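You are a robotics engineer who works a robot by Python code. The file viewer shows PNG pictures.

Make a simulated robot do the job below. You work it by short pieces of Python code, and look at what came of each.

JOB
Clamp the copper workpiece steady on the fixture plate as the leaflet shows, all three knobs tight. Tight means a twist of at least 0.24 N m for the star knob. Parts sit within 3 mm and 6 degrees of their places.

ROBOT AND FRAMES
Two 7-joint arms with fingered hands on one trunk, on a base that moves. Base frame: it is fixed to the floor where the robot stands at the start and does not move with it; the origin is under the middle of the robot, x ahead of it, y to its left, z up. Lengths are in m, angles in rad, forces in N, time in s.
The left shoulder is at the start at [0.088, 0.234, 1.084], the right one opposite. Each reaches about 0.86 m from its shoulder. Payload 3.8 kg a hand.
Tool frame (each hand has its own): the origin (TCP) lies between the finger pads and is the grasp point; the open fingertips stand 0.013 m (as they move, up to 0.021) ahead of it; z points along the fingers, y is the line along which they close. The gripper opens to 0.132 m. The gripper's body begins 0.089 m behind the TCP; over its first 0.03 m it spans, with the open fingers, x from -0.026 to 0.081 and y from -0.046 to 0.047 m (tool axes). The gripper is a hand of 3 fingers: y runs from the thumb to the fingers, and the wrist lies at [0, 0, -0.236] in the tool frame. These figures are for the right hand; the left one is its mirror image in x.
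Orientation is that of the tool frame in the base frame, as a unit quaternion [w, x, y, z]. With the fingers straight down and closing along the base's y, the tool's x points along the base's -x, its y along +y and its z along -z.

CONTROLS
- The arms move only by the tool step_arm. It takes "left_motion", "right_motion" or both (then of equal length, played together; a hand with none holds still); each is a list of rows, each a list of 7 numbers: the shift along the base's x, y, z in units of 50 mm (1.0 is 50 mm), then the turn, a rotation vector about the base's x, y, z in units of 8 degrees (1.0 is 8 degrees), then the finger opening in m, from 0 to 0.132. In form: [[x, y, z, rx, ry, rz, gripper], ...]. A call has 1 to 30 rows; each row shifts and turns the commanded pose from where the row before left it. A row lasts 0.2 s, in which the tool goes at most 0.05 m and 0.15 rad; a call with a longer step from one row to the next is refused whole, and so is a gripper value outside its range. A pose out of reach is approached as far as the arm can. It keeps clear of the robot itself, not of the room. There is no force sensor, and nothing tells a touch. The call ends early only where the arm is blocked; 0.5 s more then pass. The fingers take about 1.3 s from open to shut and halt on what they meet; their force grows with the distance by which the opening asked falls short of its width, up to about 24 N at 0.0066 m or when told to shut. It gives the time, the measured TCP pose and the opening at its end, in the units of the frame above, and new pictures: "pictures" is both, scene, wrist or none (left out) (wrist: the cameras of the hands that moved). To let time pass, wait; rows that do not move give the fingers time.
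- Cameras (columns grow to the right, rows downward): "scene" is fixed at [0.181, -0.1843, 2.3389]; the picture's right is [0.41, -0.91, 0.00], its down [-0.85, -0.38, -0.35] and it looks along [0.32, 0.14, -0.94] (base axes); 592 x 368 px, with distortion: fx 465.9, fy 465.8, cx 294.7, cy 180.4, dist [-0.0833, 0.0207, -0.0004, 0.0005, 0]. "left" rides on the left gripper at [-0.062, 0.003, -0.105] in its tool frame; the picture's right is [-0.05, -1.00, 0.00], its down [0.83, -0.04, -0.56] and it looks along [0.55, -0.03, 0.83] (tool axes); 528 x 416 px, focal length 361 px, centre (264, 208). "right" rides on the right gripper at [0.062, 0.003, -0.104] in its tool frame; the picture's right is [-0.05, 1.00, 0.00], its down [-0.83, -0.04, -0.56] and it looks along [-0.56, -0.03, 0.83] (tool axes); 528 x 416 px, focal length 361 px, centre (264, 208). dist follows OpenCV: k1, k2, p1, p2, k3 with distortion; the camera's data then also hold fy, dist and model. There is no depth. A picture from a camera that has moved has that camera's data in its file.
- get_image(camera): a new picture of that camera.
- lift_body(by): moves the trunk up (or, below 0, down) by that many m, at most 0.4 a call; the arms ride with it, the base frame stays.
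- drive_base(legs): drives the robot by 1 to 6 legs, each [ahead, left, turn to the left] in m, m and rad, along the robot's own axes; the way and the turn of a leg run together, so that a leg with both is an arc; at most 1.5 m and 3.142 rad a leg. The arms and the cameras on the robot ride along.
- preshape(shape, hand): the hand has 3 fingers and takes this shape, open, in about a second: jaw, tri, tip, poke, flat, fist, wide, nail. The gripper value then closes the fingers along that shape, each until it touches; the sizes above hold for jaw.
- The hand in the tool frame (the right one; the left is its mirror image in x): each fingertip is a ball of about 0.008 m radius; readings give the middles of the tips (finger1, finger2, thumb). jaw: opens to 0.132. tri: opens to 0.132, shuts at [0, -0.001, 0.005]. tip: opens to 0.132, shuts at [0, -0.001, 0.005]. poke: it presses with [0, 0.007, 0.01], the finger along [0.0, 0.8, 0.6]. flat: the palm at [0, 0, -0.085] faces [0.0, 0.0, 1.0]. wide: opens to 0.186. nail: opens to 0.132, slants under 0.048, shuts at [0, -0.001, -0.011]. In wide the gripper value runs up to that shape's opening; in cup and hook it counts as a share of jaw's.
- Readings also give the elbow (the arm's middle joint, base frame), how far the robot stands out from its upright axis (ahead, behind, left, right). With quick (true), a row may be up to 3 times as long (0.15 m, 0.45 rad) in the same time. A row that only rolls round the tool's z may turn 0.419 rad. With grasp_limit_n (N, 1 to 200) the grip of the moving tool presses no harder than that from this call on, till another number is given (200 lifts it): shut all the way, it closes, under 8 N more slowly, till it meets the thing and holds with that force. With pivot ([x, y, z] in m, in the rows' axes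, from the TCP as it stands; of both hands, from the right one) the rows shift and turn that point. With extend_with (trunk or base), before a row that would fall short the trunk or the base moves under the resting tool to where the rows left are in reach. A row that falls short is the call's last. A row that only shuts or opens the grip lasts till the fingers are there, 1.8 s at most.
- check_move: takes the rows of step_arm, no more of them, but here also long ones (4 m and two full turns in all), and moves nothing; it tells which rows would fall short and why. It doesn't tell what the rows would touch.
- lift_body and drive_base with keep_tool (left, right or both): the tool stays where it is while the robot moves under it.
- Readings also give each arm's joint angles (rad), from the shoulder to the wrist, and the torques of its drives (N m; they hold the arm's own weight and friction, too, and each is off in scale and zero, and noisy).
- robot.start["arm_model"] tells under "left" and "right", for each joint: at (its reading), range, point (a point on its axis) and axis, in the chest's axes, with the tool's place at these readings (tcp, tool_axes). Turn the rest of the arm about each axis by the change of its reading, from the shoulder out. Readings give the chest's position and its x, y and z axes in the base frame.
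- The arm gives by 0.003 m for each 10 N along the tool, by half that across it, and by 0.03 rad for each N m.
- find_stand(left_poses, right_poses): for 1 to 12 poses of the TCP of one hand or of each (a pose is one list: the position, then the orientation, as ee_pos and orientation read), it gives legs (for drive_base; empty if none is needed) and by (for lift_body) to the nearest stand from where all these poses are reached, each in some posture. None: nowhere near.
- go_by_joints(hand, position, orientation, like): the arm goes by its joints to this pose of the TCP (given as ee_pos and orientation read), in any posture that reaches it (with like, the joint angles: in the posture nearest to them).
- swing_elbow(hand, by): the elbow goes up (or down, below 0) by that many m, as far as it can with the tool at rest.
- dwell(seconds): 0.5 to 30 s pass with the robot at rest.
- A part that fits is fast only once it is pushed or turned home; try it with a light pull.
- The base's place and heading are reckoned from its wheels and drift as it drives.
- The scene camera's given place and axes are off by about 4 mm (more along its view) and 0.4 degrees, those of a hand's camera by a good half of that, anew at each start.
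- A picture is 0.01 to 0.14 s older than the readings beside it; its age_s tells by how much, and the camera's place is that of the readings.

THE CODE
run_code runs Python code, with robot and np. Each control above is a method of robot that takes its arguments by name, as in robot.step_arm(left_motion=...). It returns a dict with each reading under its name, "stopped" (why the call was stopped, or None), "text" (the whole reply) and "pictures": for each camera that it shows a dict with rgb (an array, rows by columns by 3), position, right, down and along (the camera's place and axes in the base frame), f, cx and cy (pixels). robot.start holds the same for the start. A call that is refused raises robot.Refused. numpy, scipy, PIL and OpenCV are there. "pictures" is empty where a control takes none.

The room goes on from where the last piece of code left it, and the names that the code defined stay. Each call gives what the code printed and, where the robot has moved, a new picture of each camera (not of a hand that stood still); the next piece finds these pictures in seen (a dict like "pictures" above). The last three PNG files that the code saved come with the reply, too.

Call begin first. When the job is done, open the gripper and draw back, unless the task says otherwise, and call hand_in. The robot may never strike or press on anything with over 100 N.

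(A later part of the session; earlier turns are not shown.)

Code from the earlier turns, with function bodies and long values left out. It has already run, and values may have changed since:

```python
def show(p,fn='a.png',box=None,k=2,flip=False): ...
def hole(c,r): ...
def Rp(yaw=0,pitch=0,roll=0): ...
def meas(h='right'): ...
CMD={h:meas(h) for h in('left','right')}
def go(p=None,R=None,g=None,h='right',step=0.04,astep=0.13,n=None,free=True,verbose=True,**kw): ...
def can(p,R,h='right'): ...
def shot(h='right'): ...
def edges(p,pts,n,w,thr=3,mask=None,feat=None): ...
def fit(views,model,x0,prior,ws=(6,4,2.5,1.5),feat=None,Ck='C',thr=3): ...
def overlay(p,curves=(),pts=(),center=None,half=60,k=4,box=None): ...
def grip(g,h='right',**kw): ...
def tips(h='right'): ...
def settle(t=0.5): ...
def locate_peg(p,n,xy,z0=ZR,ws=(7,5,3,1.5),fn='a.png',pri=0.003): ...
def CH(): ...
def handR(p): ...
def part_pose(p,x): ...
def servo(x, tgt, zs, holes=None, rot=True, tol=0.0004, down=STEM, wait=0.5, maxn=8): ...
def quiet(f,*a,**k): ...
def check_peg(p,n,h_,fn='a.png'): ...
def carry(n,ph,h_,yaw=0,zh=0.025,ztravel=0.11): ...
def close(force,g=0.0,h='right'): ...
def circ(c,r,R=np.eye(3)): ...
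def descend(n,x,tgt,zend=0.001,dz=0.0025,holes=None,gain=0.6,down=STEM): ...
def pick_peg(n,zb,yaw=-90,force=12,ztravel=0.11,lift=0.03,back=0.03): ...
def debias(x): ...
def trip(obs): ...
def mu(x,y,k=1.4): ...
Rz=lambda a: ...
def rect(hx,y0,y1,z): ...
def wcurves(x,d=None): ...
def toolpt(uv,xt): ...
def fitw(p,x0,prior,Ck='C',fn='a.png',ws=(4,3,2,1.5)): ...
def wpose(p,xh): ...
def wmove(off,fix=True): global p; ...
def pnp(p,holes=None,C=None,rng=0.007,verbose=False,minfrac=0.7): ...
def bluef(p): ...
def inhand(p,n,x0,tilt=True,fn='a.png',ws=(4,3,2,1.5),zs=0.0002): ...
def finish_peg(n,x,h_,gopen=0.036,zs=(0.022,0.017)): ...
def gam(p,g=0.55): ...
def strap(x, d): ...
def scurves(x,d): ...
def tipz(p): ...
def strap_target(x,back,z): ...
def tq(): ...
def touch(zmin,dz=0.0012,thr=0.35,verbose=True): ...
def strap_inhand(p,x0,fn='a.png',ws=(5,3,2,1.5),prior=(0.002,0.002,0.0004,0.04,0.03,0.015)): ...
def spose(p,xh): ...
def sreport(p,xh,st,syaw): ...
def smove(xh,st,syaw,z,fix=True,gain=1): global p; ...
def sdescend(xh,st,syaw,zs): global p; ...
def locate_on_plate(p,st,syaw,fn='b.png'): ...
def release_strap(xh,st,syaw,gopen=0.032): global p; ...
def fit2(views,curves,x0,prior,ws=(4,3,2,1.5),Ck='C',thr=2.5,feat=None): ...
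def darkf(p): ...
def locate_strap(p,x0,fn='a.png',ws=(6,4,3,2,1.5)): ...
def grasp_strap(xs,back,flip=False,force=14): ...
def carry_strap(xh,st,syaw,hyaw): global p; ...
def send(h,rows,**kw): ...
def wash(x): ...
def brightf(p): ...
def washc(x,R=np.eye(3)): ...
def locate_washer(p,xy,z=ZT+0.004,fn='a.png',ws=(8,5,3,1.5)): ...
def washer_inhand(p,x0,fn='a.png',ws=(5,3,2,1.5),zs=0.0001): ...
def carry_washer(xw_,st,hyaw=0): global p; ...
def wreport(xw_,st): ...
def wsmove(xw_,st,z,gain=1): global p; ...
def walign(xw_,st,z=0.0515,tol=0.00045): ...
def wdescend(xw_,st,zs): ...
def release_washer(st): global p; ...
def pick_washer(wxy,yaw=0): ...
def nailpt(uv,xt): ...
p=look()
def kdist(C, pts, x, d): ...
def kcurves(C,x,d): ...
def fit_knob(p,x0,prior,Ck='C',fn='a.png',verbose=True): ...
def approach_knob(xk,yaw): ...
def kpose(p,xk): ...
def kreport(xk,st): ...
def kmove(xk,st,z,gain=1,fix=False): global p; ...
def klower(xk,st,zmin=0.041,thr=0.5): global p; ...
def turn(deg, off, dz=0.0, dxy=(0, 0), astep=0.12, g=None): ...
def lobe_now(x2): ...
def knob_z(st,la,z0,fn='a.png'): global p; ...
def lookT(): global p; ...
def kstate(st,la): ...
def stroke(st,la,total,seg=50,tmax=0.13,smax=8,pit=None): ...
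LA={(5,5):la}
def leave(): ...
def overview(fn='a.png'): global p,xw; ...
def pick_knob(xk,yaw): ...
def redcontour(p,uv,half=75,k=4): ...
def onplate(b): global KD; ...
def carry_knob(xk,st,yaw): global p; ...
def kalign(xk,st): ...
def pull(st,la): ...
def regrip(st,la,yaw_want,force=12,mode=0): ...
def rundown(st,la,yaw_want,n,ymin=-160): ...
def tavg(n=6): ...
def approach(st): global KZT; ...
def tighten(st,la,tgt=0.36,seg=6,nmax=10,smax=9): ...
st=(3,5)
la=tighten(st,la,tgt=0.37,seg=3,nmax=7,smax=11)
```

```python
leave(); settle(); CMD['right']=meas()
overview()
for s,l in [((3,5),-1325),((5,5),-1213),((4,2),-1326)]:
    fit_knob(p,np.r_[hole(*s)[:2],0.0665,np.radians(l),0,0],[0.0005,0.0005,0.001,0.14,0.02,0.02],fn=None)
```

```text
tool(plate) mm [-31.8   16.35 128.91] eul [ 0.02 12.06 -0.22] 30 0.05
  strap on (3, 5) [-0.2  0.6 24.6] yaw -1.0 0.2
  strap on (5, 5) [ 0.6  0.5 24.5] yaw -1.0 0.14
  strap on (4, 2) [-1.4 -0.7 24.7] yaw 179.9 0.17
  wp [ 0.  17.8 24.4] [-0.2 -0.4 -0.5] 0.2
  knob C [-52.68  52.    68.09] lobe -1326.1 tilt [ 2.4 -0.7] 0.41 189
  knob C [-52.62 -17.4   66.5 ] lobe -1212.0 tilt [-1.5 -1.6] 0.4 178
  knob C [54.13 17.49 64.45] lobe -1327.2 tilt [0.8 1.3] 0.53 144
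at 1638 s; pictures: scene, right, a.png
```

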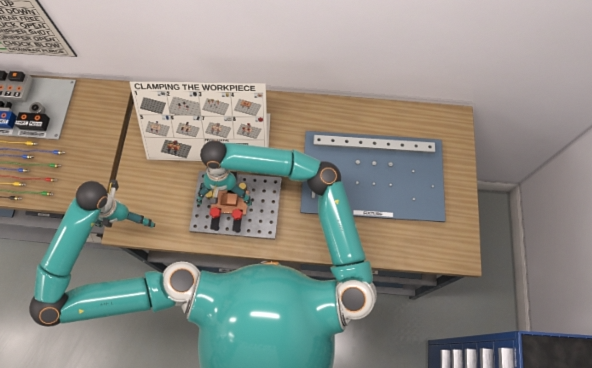

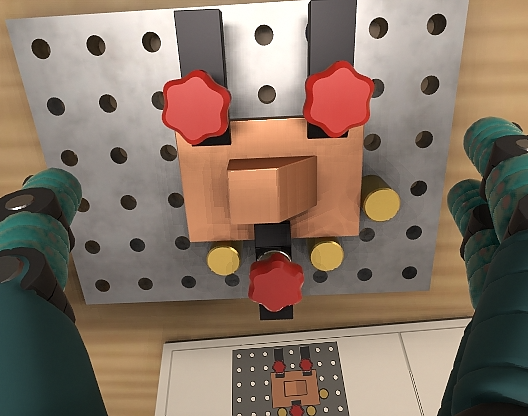

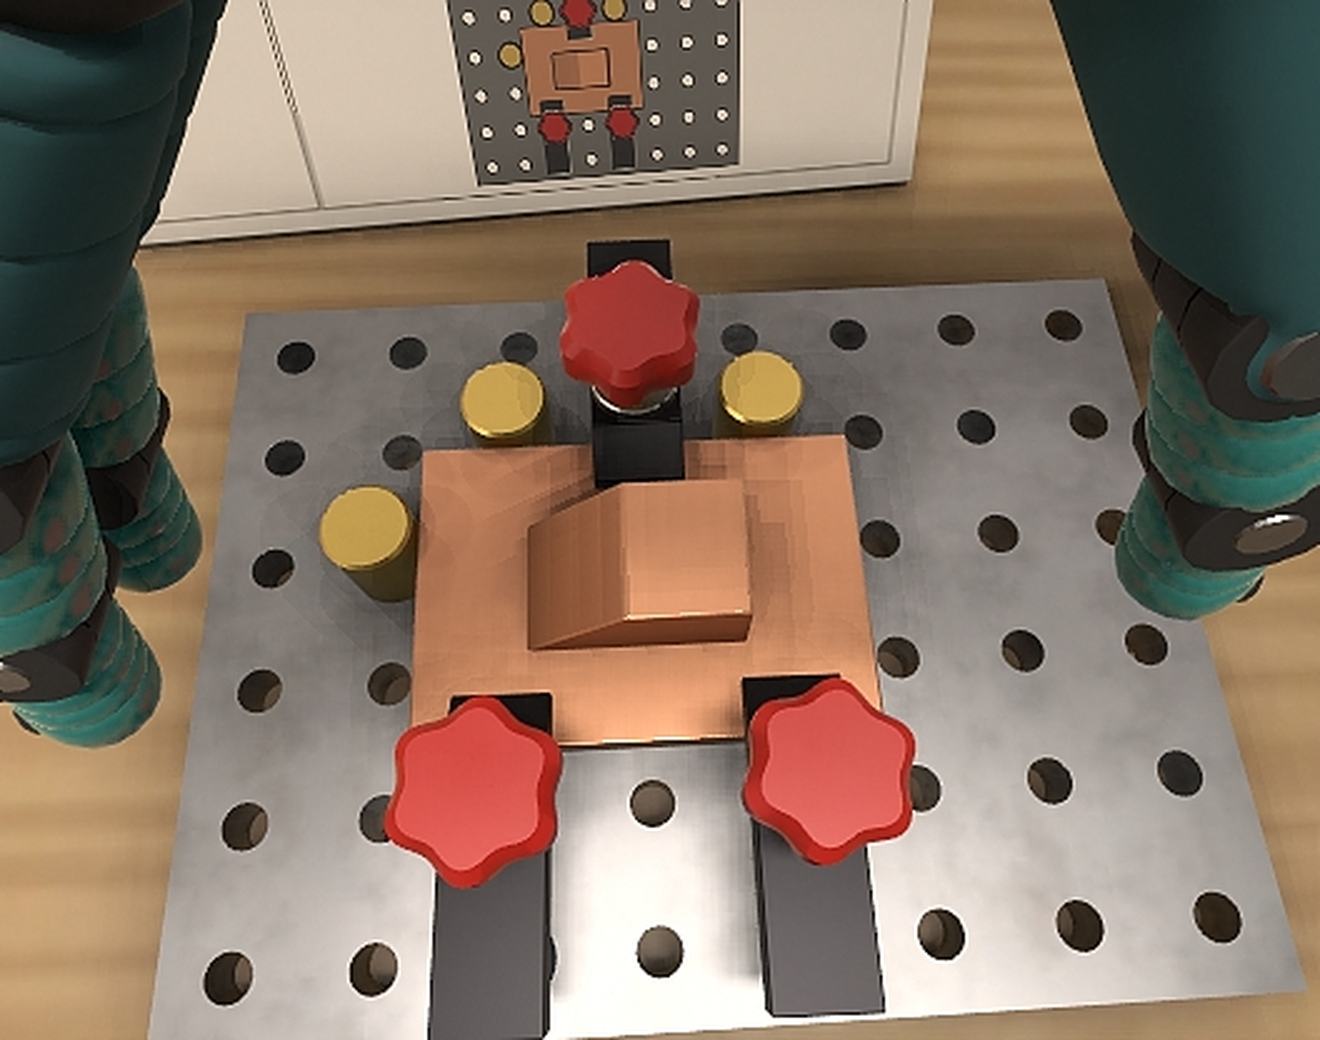

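```python
go([-0.02,-0.11,0.14],Rp(0,0),g=0.132,verbose=False)
for pr in (20,30): print(pr, can([-0.01,-0.11,0.09],Rp(90,pr)))
```

```text
every row is in reach
20 True
every row is in reach
30 True
at 1640 s; pictures: scene, right
```

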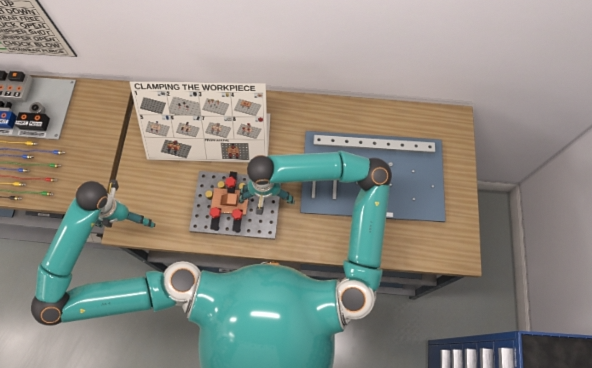

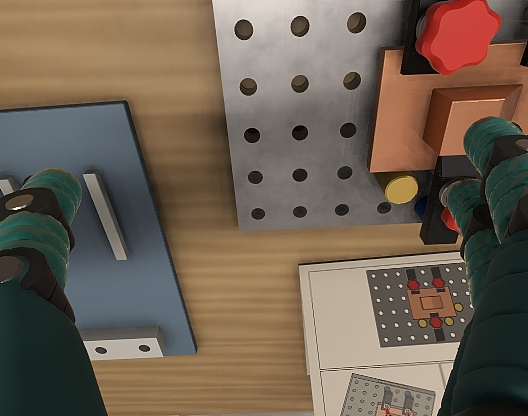

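```python
go([-0.0,-0.10,0.13],Rp(90,0),verbose=False)
if can([0.0,-0.10,0.06],Rp(90,30)):
    go([0.0,-0.10,0.06],Rp(90,30)); settle(1.2)
    p=shot(); show(p,'a.png',k=2.5,flip=True)
```

```text
every row is in reach
 r at [ -1.1 -99.8  59.7] eul [ -0.3 -30.   90.1] dev [-1.1  0.2 -0.3] [ 0.  -0.2  0. ] w 130.2 q7 -1.438
at 1645 s; pictures: scene, right, a.png
```

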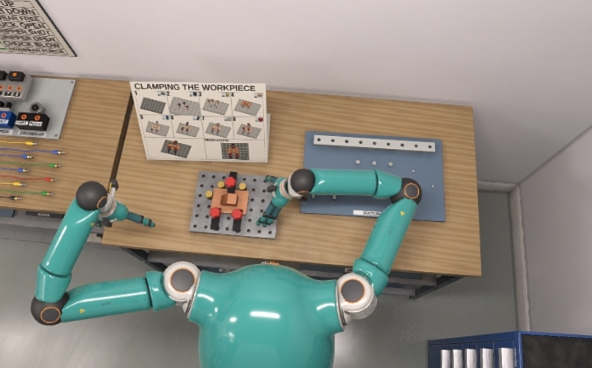

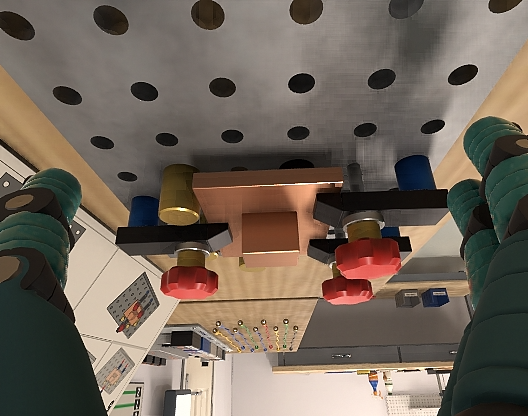

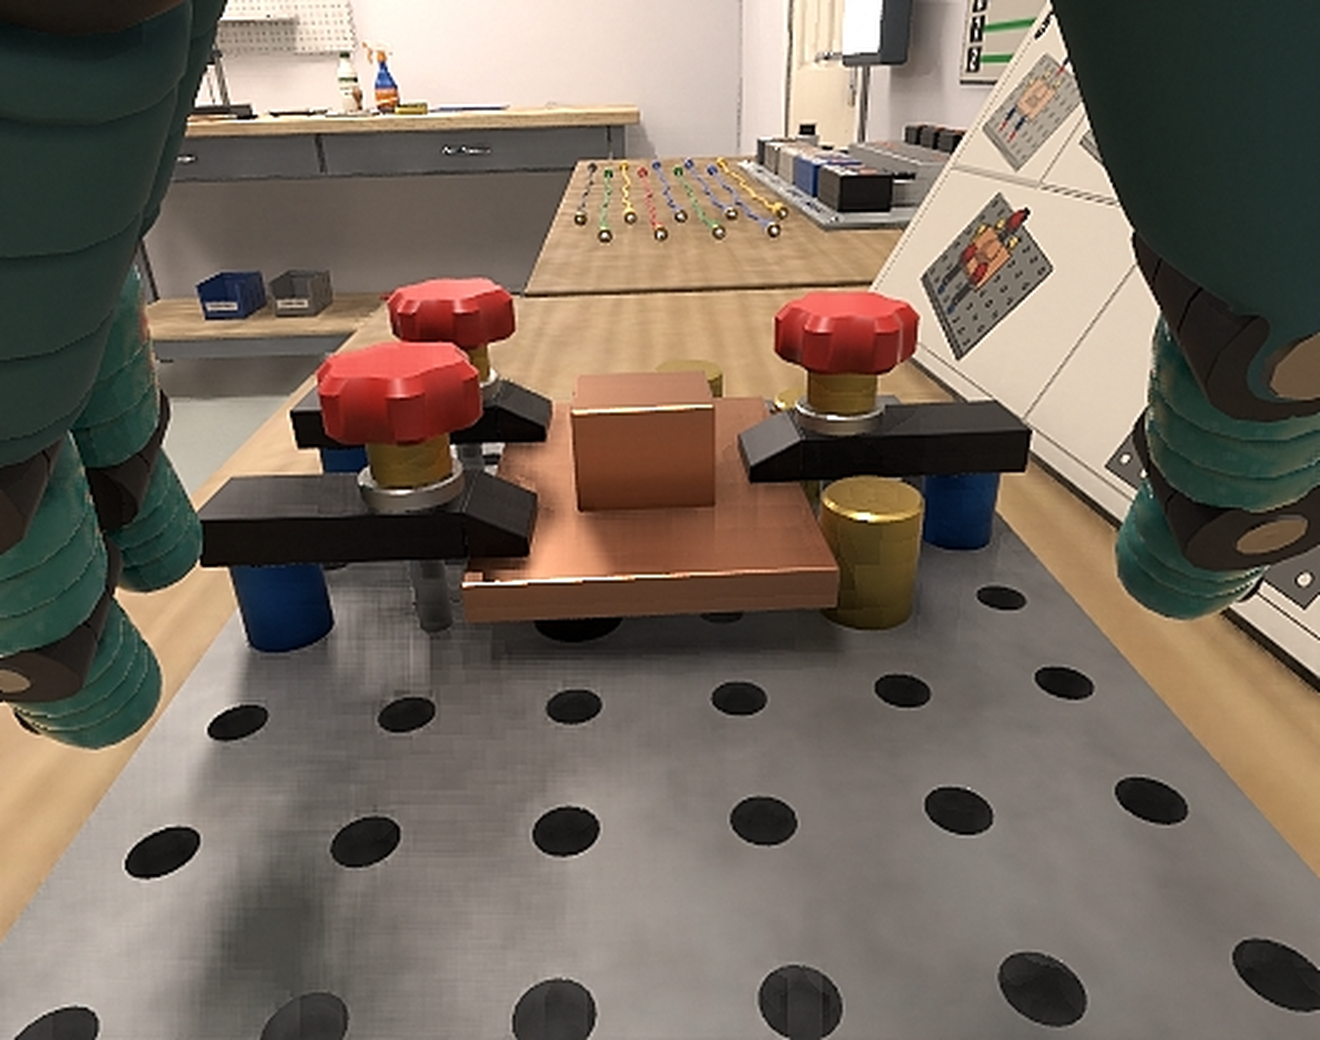

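```python
go([0.0,-0.12,0.16],Rp(90,0),verbose=False)
go([-0.08,-0.22,0.22],Rp(0,0),g=0.132); settle(1.5)
robot.dwell(seconds=3)
r=robot.get_image(camera='scene'); im=r['pictures']['scene']['rgb']
from PIL import Image
a=Image.fromarray(np.asarray(robot.start['pictures']['scene']['rgb'],dtype=np.uint8)); b=Image.fromarray(np.asarray(im,dtype=np.uint8))
W=Image.new('RGB',(1184,1472)); W.paste(a.resize((1184,736),Image.LANCZOS),(0,0)); W.paste(b.resize((1184,736),Image.LANCZOS),(0,736)); W.save('a.png')
```

```text
r at [ -79.2 -219.6  218.1] eul [ 0.2 -0.2  0.2] dev [ 0.8  0.4 -1.9] [ 0.2 -0.2  0.2] w 130.2 q7 0.117
at 1654 s; pictures: scene, right, a.png
```

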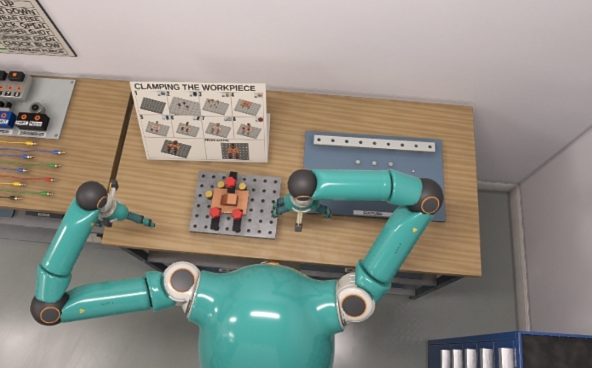

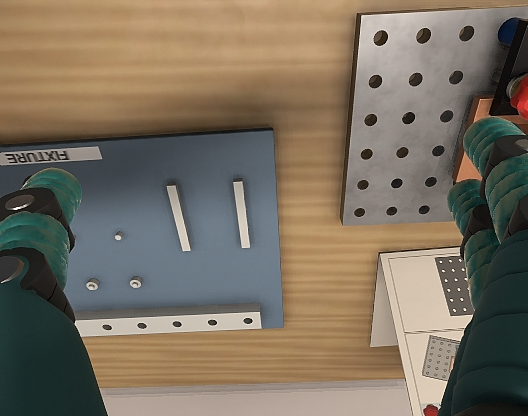

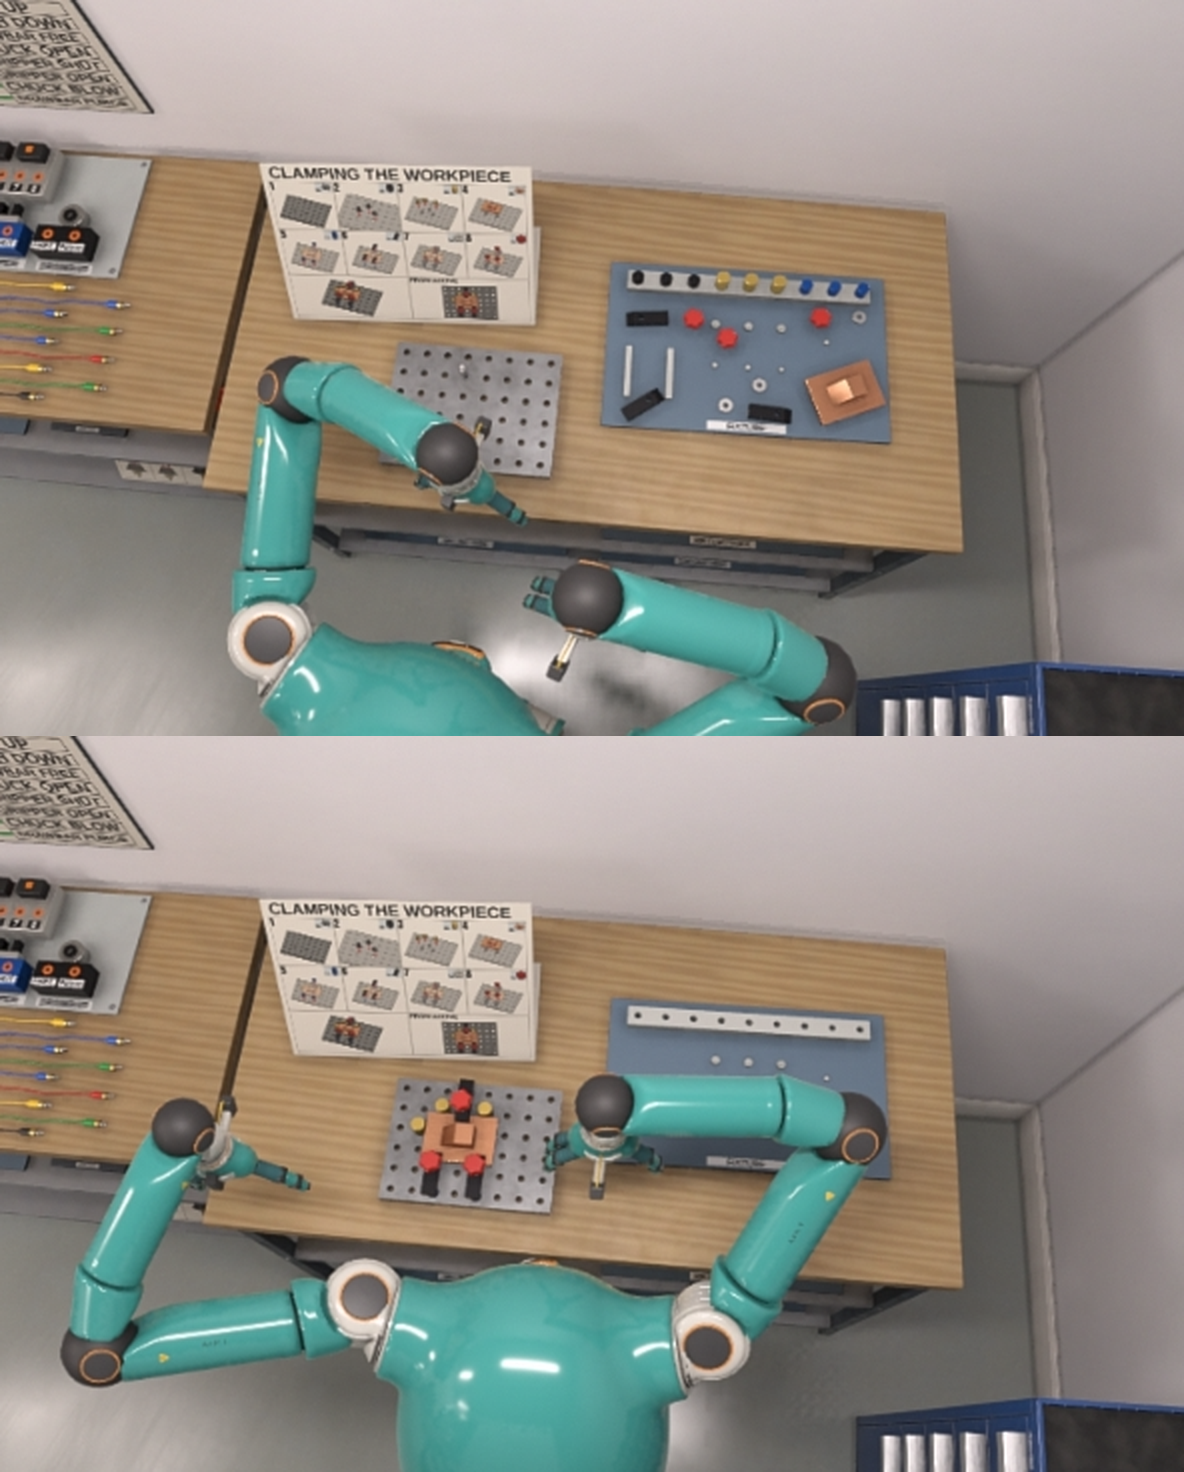

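Request:
hand_in()

```text
Handed in.
```

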